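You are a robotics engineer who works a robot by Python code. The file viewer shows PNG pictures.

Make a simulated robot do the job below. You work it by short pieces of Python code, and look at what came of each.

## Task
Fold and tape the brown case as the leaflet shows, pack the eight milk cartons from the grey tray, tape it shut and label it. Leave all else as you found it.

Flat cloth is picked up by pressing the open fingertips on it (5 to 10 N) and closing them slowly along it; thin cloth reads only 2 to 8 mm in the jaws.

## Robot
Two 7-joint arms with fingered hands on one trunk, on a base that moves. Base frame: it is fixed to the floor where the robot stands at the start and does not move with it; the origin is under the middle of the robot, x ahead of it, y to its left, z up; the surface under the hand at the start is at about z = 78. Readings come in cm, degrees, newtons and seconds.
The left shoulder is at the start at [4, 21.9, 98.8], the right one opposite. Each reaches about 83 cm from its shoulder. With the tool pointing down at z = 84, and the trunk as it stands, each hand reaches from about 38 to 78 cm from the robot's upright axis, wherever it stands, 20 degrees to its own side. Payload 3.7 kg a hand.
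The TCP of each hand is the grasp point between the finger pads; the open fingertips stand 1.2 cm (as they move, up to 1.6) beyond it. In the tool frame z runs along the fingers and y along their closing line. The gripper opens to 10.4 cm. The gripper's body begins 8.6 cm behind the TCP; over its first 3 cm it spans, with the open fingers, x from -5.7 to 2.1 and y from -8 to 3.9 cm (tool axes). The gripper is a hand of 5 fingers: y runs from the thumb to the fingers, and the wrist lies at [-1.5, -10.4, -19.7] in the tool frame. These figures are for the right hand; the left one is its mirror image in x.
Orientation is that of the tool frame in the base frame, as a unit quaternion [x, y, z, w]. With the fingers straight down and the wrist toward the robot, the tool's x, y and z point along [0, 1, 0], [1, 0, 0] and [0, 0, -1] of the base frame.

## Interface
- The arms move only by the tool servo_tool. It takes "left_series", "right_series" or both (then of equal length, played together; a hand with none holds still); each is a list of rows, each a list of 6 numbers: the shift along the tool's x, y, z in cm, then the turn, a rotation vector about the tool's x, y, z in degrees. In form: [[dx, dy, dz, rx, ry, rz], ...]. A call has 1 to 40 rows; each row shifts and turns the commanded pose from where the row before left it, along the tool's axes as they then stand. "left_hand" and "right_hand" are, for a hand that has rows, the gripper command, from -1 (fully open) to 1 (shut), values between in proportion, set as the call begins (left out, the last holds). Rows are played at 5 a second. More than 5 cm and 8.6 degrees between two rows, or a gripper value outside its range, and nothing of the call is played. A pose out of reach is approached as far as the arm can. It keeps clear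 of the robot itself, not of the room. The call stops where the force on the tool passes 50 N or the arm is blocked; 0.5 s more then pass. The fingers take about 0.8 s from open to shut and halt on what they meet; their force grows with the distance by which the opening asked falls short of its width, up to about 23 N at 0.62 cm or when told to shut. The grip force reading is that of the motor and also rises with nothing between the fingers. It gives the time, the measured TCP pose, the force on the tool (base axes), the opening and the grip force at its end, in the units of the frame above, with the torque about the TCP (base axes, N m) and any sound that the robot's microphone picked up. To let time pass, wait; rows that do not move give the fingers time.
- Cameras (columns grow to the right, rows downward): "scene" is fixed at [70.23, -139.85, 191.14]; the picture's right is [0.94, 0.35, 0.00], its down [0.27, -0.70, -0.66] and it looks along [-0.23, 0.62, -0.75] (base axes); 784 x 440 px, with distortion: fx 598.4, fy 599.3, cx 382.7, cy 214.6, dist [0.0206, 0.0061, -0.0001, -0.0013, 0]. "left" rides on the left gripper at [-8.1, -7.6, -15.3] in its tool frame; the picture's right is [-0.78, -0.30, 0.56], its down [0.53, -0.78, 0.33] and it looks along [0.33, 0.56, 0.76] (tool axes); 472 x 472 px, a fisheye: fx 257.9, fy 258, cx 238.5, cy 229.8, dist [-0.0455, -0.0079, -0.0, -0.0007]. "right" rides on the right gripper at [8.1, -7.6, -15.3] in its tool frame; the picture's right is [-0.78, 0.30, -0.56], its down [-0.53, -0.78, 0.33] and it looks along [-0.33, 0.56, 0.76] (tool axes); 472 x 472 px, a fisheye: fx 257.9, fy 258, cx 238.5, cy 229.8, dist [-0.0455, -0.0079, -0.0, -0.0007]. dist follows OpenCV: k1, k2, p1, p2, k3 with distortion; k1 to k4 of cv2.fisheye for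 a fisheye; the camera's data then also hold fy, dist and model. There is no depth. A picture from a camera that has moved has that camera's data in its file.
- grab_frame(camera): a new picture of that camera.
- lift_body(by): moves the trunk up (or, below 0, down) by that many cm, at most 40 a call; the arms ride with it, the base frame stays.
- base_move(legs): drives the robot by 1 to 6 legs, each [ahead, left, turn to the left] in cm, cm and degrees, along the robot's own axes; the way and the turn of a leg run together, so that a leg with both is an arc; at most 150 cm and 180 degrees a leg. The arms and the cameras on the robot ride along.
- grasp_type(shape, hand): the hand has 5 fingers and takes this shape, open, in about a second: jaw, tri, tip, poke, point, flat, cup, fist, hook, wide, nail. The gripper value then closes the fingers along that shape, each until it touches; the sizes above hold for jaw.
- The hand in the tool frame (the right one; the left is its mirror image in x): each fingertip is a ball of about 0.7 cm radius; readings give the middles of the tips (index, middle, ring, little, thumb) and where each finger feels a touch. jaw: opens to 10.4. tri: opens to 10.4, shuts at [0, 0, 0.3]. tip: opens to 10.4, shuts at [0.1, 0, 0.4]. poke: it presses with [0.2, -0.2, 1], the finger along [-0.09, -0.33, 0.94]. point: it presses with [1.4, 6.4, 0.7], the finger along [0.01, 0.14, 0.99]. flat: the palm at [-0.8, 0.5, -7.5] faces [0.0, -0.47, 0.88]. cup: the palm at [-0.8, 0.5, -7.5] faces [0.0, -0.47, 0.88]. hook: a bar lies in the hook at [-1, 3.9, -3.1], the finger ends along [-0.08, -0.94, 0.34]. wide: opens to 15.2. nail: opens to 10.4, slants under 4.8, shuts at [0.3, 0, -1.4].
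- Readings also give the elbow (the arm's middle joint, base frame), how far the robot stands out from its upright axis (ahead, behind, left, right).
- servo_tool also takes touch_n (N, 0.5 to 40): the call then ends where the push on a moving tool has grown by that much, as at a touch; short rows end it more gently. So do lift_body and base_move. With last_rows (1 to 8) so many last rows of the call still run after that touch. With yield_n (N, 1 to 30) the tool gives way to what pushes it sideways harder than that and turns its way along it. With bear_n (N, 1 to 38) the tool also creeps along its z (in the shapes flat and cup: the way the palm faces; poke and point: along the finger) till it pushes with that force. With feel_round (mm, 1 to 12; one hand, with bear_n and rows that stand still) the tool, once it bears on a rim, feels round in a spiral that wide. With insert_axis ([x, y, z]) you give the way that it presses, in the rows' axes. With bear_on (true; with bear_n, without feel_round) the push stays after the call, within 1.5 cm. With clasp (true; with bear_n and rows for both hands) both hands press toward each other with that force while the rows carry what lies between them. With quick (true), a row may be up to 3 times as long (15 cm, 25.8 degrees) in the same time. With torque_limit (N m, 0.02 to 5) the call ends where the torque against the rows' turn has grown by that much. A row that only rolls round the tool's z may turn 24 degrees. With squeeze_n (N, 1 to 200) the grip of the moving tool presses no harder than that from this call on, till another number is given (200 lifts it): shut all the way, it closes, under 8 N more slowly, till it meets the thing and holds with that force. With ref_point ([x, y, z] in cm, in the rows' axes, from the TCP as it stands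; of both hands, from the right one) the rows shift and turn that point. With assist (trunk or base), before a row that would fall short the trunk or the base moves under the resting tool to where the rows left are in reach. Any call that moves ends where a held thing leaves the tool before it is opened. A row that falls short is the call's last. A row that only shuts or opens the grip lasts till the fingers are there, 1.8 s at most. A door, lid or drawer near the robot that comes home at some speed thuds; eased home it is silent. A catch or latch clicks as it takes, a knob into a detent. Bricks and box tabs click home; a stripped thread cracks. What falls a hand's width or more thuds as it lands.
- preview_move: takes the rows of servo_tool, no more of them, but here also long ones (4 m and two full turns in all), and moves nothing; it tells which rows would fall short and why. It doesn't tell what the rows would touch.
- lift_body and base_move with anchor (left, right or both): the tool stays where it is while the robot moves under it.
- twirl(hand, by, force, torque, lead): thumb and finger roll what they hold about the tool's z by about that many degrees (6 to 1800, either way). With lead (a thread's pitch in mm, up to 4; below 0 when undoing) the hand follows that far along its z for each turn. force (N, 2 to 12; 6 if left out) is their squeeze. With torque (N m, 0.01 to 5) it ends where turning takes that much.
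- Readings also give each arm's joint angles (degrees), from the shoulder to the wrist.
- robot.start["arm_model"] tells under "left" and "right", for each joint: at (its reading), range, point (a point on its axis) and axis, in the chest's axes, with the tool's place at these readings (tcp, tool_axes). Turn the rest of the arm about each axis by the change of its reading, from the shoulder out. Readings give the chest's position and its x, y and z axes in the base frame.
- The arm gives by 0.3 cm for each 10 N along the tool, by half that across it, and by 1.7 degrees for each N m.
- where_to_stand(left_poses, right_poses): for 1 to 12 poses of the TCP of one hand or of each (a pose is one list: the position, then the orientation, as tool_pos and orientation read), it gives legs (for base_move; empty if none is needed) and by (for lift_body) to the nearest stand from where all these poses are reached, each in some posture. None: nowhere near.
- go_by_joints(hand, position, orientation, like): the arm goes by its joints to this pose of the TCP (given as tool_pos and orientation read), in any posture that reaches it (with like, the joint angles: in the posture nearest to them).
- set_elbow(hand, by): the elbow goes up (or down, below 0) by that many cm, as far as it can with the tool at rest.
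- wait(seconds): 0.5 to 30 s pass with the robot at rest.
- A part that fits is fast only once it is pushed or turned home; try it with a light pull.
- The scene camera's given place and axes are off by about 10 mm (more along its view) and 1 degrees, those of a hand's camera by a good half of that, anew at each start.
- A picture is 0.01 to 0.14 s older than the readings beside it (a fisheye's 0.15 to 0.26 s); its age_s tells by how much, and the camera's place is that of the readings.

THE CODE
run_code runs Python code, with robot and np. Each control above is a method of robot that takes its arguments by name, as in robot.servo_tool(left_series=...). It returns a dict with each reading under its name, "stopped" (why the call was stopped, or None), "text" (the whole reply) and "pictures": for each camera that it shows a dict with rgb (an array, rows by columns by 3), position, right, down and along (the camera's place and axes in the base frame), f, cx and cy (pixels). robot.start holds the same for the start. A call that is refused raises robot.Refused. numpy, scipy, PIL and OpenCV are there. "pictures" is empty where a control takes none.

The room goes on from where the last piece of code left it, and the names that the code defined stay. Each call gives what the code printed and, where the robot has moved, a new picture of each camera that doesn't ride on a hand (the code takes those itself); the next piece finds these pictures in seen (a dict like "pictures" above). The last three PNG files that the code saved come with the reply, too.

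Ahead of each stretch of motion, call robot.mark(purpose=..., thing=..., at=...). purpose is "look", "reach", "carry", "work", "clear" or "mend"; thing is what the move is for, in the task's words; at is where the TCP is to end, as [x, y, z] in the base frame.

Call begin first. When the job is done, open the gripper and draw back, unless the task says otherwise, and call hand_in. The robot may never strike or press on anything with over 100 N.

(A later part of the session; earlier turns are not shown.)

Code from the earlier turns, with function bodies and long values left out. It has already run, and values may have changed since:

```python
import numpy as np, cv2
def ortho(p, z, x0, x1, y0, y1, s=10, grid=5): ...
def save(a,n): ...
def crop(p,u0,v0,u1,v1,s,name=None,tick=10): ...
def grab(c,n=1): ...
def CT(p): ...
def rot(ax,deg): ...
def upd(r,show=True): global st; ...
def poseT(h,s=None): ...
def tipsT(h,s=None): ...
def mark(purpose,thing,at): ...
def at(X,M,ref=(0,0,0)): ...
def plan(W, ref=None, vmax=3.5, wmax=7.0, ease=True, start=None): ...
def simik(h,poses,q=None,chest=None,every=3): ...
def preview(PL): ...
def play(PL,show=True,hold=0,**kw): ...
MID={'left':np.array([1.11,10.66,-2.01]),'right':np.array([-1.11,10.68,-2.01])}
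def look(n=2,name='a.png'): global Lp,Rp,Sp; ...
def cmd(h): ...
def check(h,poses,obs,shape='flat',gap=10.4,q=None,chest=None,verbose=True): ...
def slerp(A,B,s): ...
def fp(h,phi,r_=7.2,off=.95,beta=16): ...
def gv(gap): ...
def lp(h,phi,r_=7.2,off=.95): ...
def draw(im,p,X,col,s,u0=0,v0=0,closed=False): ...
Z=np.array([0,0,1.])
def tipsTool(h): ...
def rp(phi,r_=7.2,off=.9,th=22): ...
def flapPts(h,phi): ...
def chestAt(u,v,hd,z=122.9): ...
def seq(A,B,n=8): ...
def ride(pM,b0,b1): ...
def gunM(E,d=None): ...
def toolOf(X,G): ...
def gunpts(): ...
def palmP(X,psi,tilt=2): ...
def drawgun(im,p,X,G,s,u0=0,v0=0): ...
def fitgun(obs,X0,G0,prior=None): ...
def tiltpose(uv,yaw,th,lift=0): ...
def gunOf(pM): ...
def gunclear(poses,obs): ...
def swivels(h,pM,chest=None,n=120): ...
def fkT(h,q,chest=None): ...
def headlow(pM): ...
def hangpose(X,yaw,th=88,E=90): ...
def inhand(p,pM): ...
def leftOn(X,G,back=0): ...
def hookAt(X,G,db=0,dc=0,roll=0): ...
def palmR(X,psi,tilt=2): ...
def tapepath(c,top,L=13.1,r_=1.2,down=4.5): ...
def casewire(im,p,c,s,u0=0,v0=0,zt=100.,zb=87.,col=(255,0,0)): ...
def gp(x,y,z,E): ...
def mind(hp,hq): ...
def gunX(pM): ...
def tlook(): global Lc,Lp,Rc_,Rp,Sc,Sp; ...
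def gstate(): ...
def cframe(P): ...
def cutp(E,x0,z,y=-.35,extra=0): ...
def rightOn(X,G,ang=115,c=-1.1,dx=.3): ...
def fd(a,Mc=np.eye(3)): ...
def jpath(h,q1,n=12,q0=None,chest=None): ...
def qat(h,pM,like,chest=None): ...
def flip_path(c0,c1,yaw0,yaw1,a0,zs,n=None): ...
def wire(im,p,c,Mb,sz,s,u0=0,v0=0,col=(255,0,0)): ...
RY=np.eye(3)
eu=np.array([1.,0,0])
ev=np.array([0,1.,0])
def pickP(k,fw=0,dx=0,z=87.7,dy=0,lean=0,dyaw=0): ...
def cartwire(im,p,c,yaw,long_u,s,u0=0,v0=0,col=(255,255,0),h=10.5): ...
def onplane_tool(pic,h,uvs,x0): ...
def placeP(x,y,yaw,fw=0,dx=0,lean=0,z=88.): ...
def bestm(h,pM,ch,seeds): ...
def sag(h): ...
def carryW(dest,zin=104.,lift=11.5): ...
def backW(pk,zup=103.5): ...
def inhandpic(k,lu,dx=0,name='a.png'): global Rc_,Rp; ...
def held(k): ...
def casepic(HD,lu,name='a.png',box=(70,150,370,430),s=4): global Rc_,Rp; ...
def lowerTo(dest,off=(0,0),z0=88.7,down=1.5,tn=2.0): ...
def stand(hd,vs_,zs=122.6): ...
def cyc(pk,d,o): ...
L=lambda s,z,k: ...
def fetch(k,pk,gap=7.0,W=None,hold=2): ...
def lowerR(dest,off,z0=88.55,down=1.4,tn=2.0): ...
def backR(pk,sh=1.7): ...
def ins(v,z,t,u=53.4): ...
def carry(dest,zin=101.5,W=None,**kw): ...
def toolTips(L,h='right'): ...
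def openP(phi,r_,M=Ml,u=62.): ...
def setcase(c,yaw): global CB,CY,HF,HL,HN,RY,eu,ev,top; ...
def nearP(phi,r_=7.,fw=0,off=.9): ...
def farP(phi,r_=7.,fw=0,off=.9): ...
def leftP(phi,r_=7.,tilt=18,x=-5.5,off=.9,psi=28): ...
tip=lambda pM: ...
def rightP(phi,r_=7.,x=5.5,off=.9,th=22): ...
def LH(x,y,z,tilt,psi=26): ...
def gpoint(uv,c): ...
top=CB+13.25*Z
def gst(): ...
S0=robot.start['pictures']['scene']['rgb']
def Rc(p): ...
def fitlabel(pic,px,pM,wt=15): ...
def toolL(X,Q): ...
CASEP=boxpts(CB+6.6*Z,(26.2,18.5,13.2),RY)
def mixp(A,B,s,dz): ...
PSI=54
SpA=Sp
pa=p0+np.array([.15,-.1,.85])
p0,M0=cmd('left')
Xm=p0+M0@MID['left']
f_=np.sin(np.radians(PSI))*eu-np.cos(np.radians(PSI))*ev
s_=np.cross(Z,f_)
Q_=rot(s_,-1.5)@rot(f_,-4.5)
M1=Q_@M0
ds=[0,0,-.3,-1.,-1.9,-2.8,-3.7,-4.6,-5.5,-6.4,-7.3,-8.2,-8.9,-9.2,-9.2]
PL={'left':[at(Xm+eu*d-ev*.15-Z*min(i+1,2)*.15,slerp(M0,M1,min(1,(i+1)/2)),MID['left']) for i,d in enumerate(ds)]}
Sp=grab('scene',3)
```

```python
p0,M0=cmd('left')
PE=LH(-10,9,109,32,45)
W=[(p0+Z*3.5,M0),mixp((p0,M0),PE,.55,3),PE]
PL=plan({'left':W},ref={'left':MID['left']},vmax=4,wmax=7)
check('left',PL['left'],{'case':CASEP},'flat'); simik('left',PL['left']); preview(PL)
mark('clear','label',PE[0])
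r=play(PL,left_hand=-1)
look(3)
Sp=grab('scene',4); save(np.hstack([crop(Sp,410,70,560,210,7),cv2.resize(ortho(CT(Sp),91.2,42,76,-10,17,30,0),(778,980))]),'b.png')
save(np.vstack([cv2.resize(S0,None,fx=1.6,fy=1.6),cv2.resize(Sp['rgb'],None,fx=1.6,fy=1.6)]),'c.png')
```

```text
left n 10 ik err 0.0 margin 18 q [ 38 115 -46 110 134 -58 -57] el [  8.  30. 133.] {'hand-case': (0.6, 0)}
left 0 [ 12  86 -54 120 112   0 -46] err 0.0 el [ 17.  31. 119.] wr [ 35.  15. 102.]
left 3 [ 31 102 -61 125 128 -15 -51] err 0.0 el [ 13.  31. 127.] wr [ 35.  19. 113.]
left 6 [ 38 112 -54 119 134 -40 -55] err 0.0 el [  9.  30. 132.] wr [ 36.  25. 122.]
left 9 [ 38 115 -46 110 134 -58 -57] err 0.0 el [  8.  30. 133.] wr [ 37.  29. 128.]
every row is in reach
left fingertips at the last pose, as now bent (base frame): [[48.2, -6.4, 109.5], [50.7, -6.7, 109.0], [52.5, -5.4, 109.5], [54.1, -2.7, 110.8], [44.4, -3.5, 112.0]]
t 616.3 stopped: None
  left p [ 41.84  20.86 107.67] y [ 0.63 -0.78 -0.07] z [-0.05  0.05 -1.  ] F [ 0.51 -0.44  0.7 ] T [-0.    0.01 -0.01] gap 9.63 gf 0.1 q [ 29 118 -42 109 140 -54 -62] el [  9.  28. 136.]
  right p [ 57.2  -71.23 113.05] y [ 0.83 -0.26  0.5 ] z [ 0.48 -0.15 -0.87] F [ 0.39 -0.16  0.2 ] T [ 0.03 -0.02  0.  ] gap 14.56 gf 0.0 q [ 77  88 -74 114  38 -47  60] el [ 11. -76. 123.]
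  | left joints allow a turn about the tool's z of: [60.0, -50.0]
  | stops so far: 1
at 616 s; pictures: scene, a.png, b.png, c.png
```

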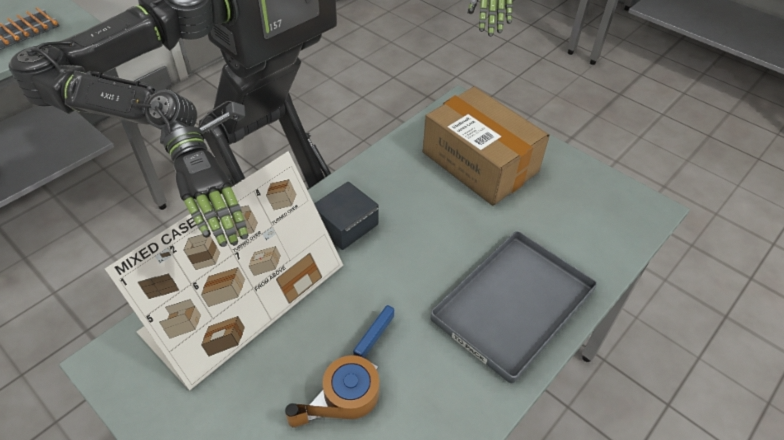

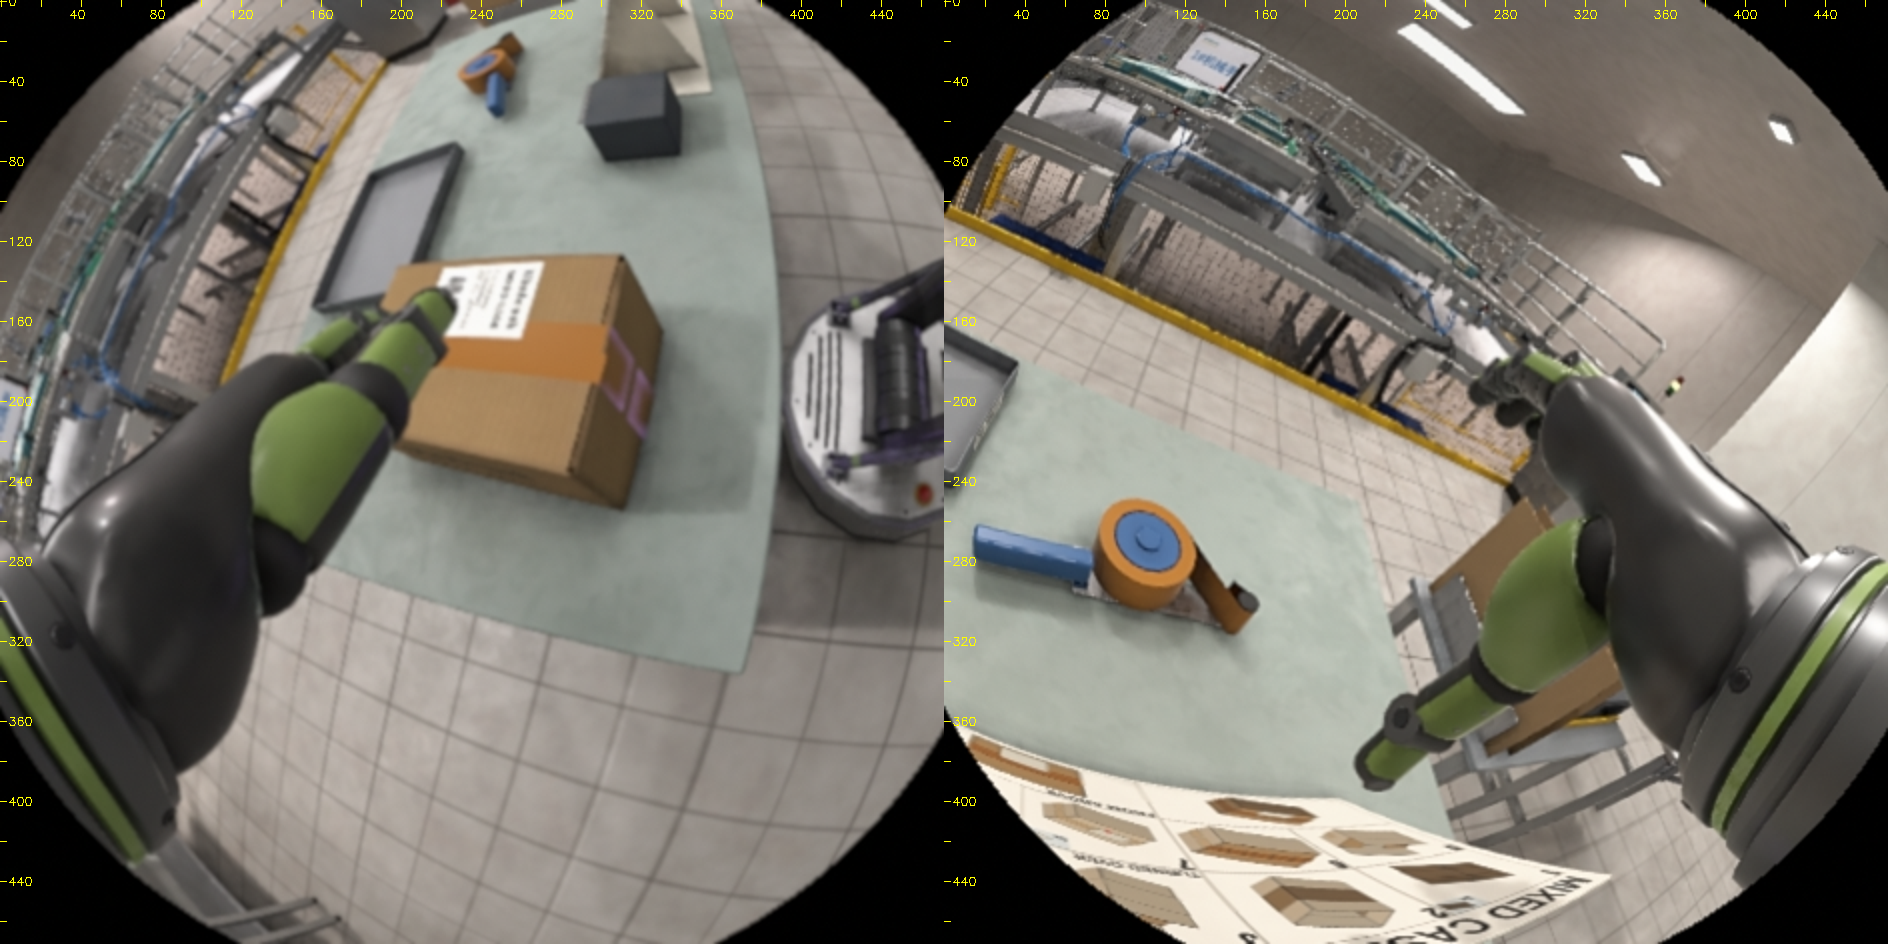

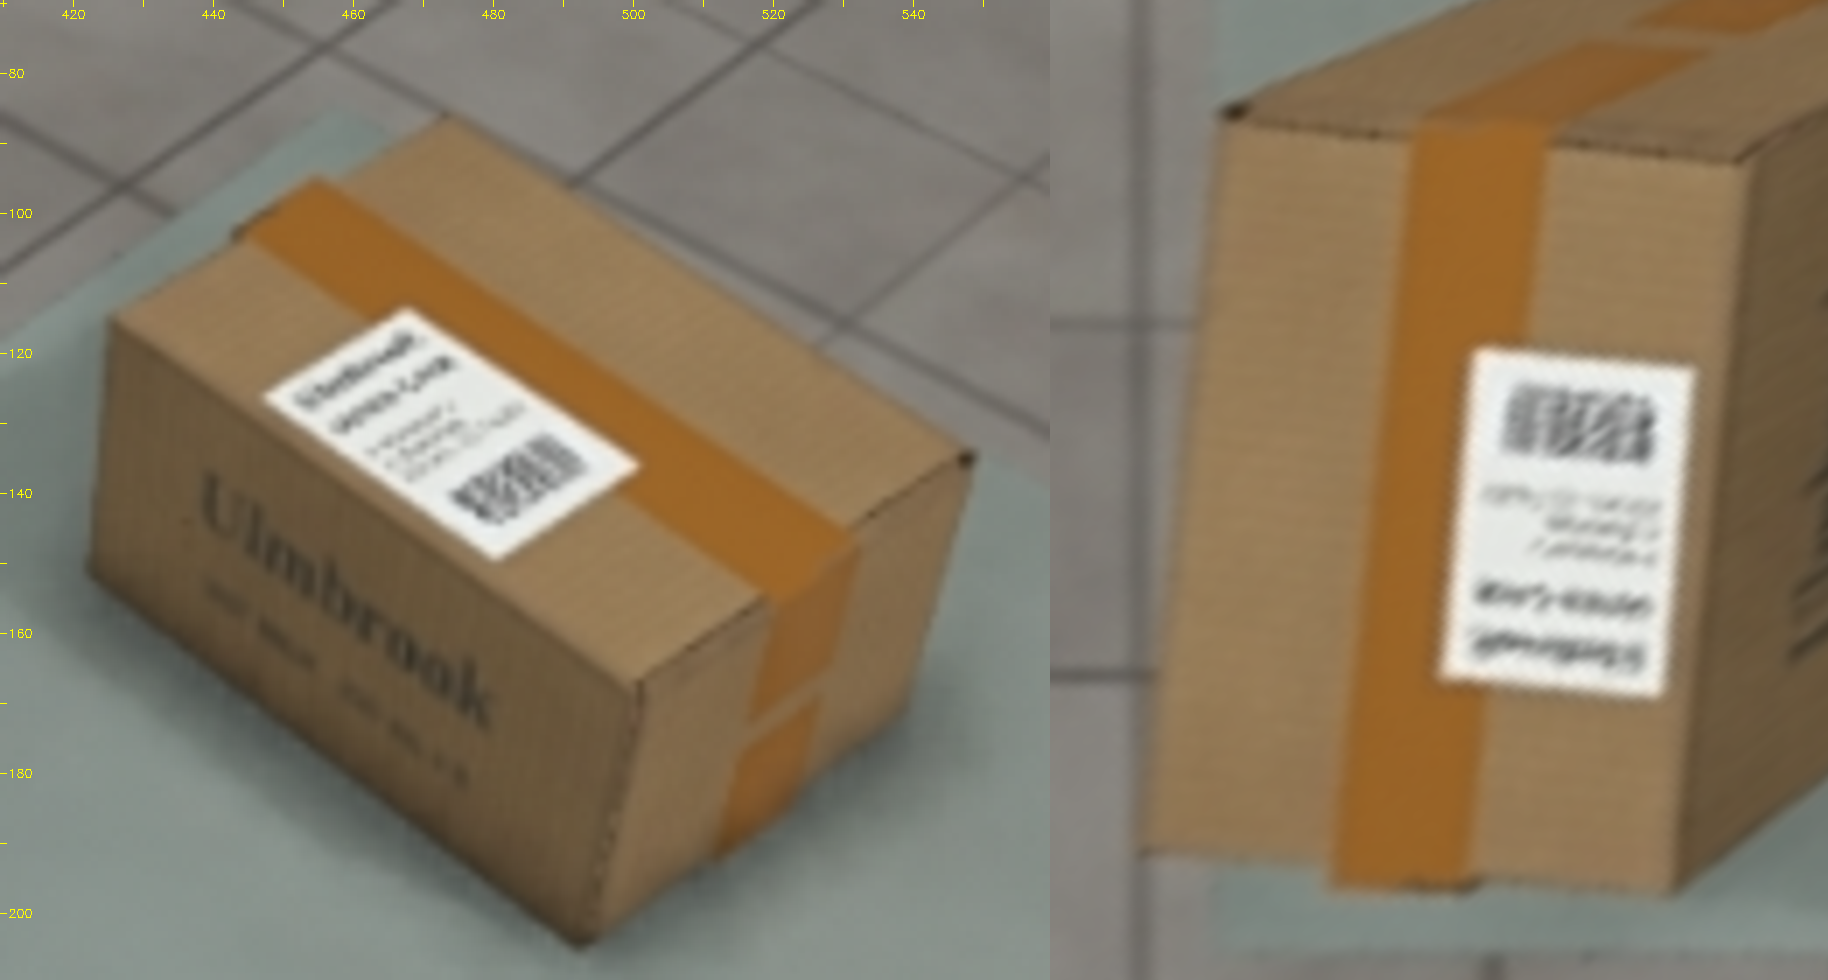

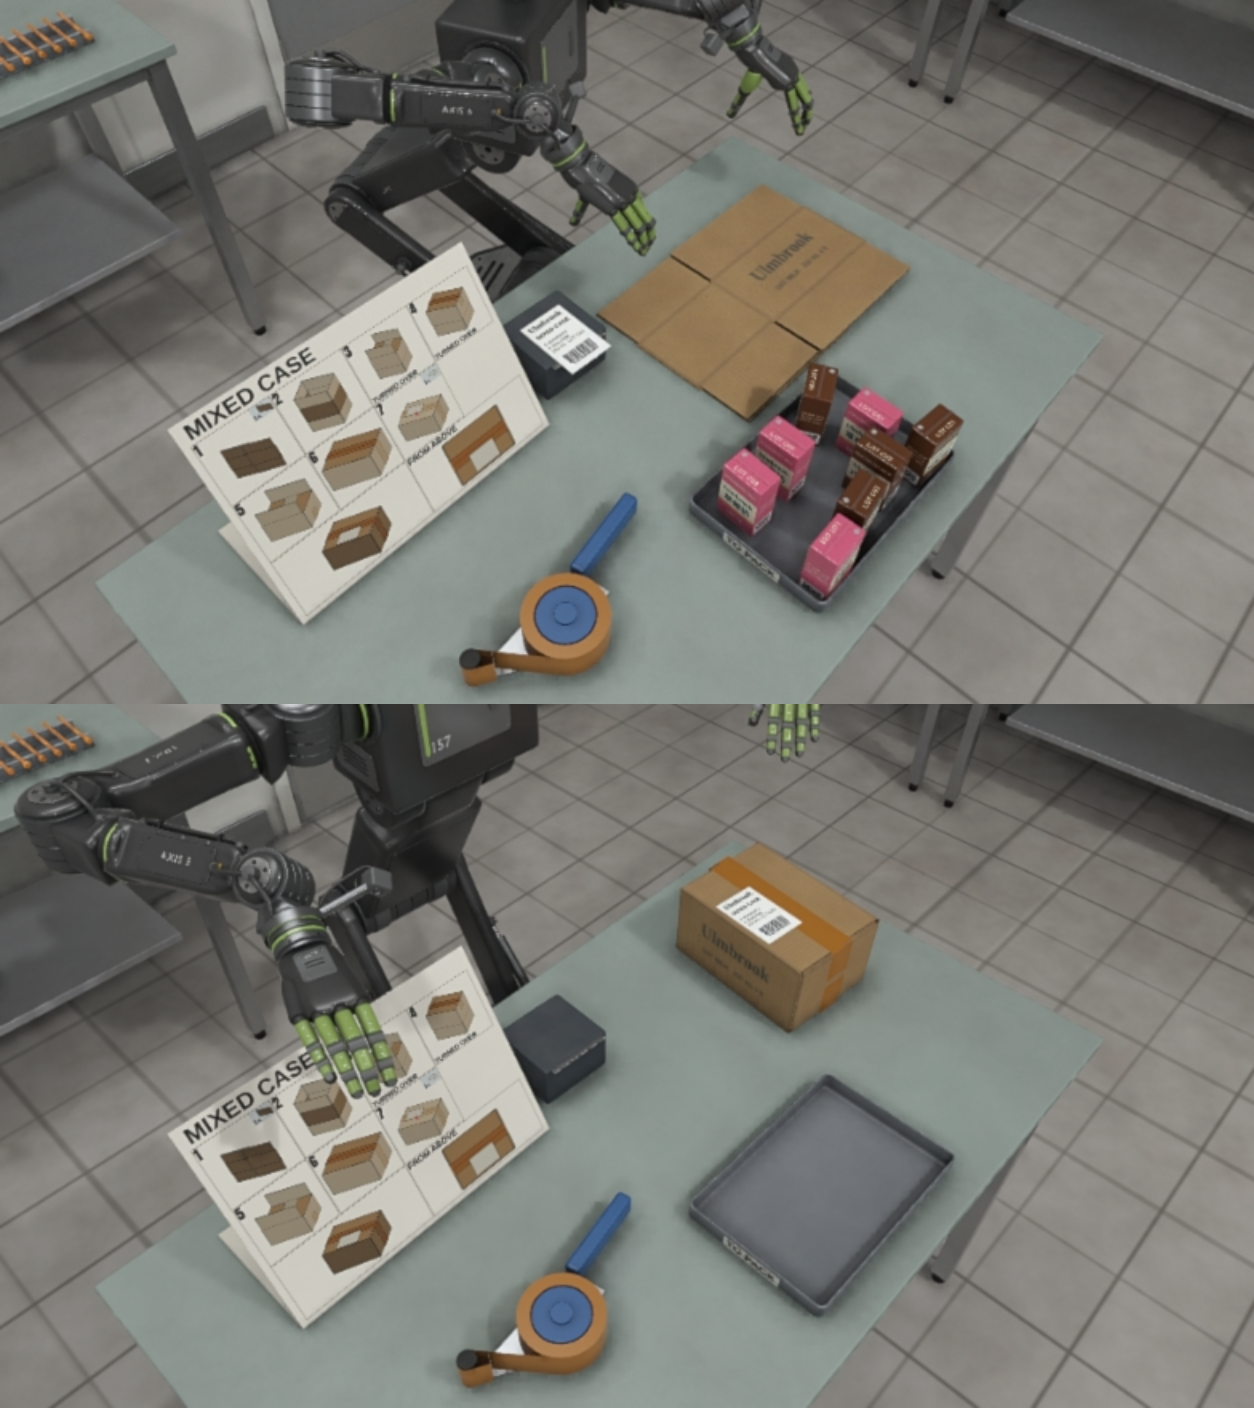

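Request:
hand_in()

```text
Handed in.
```

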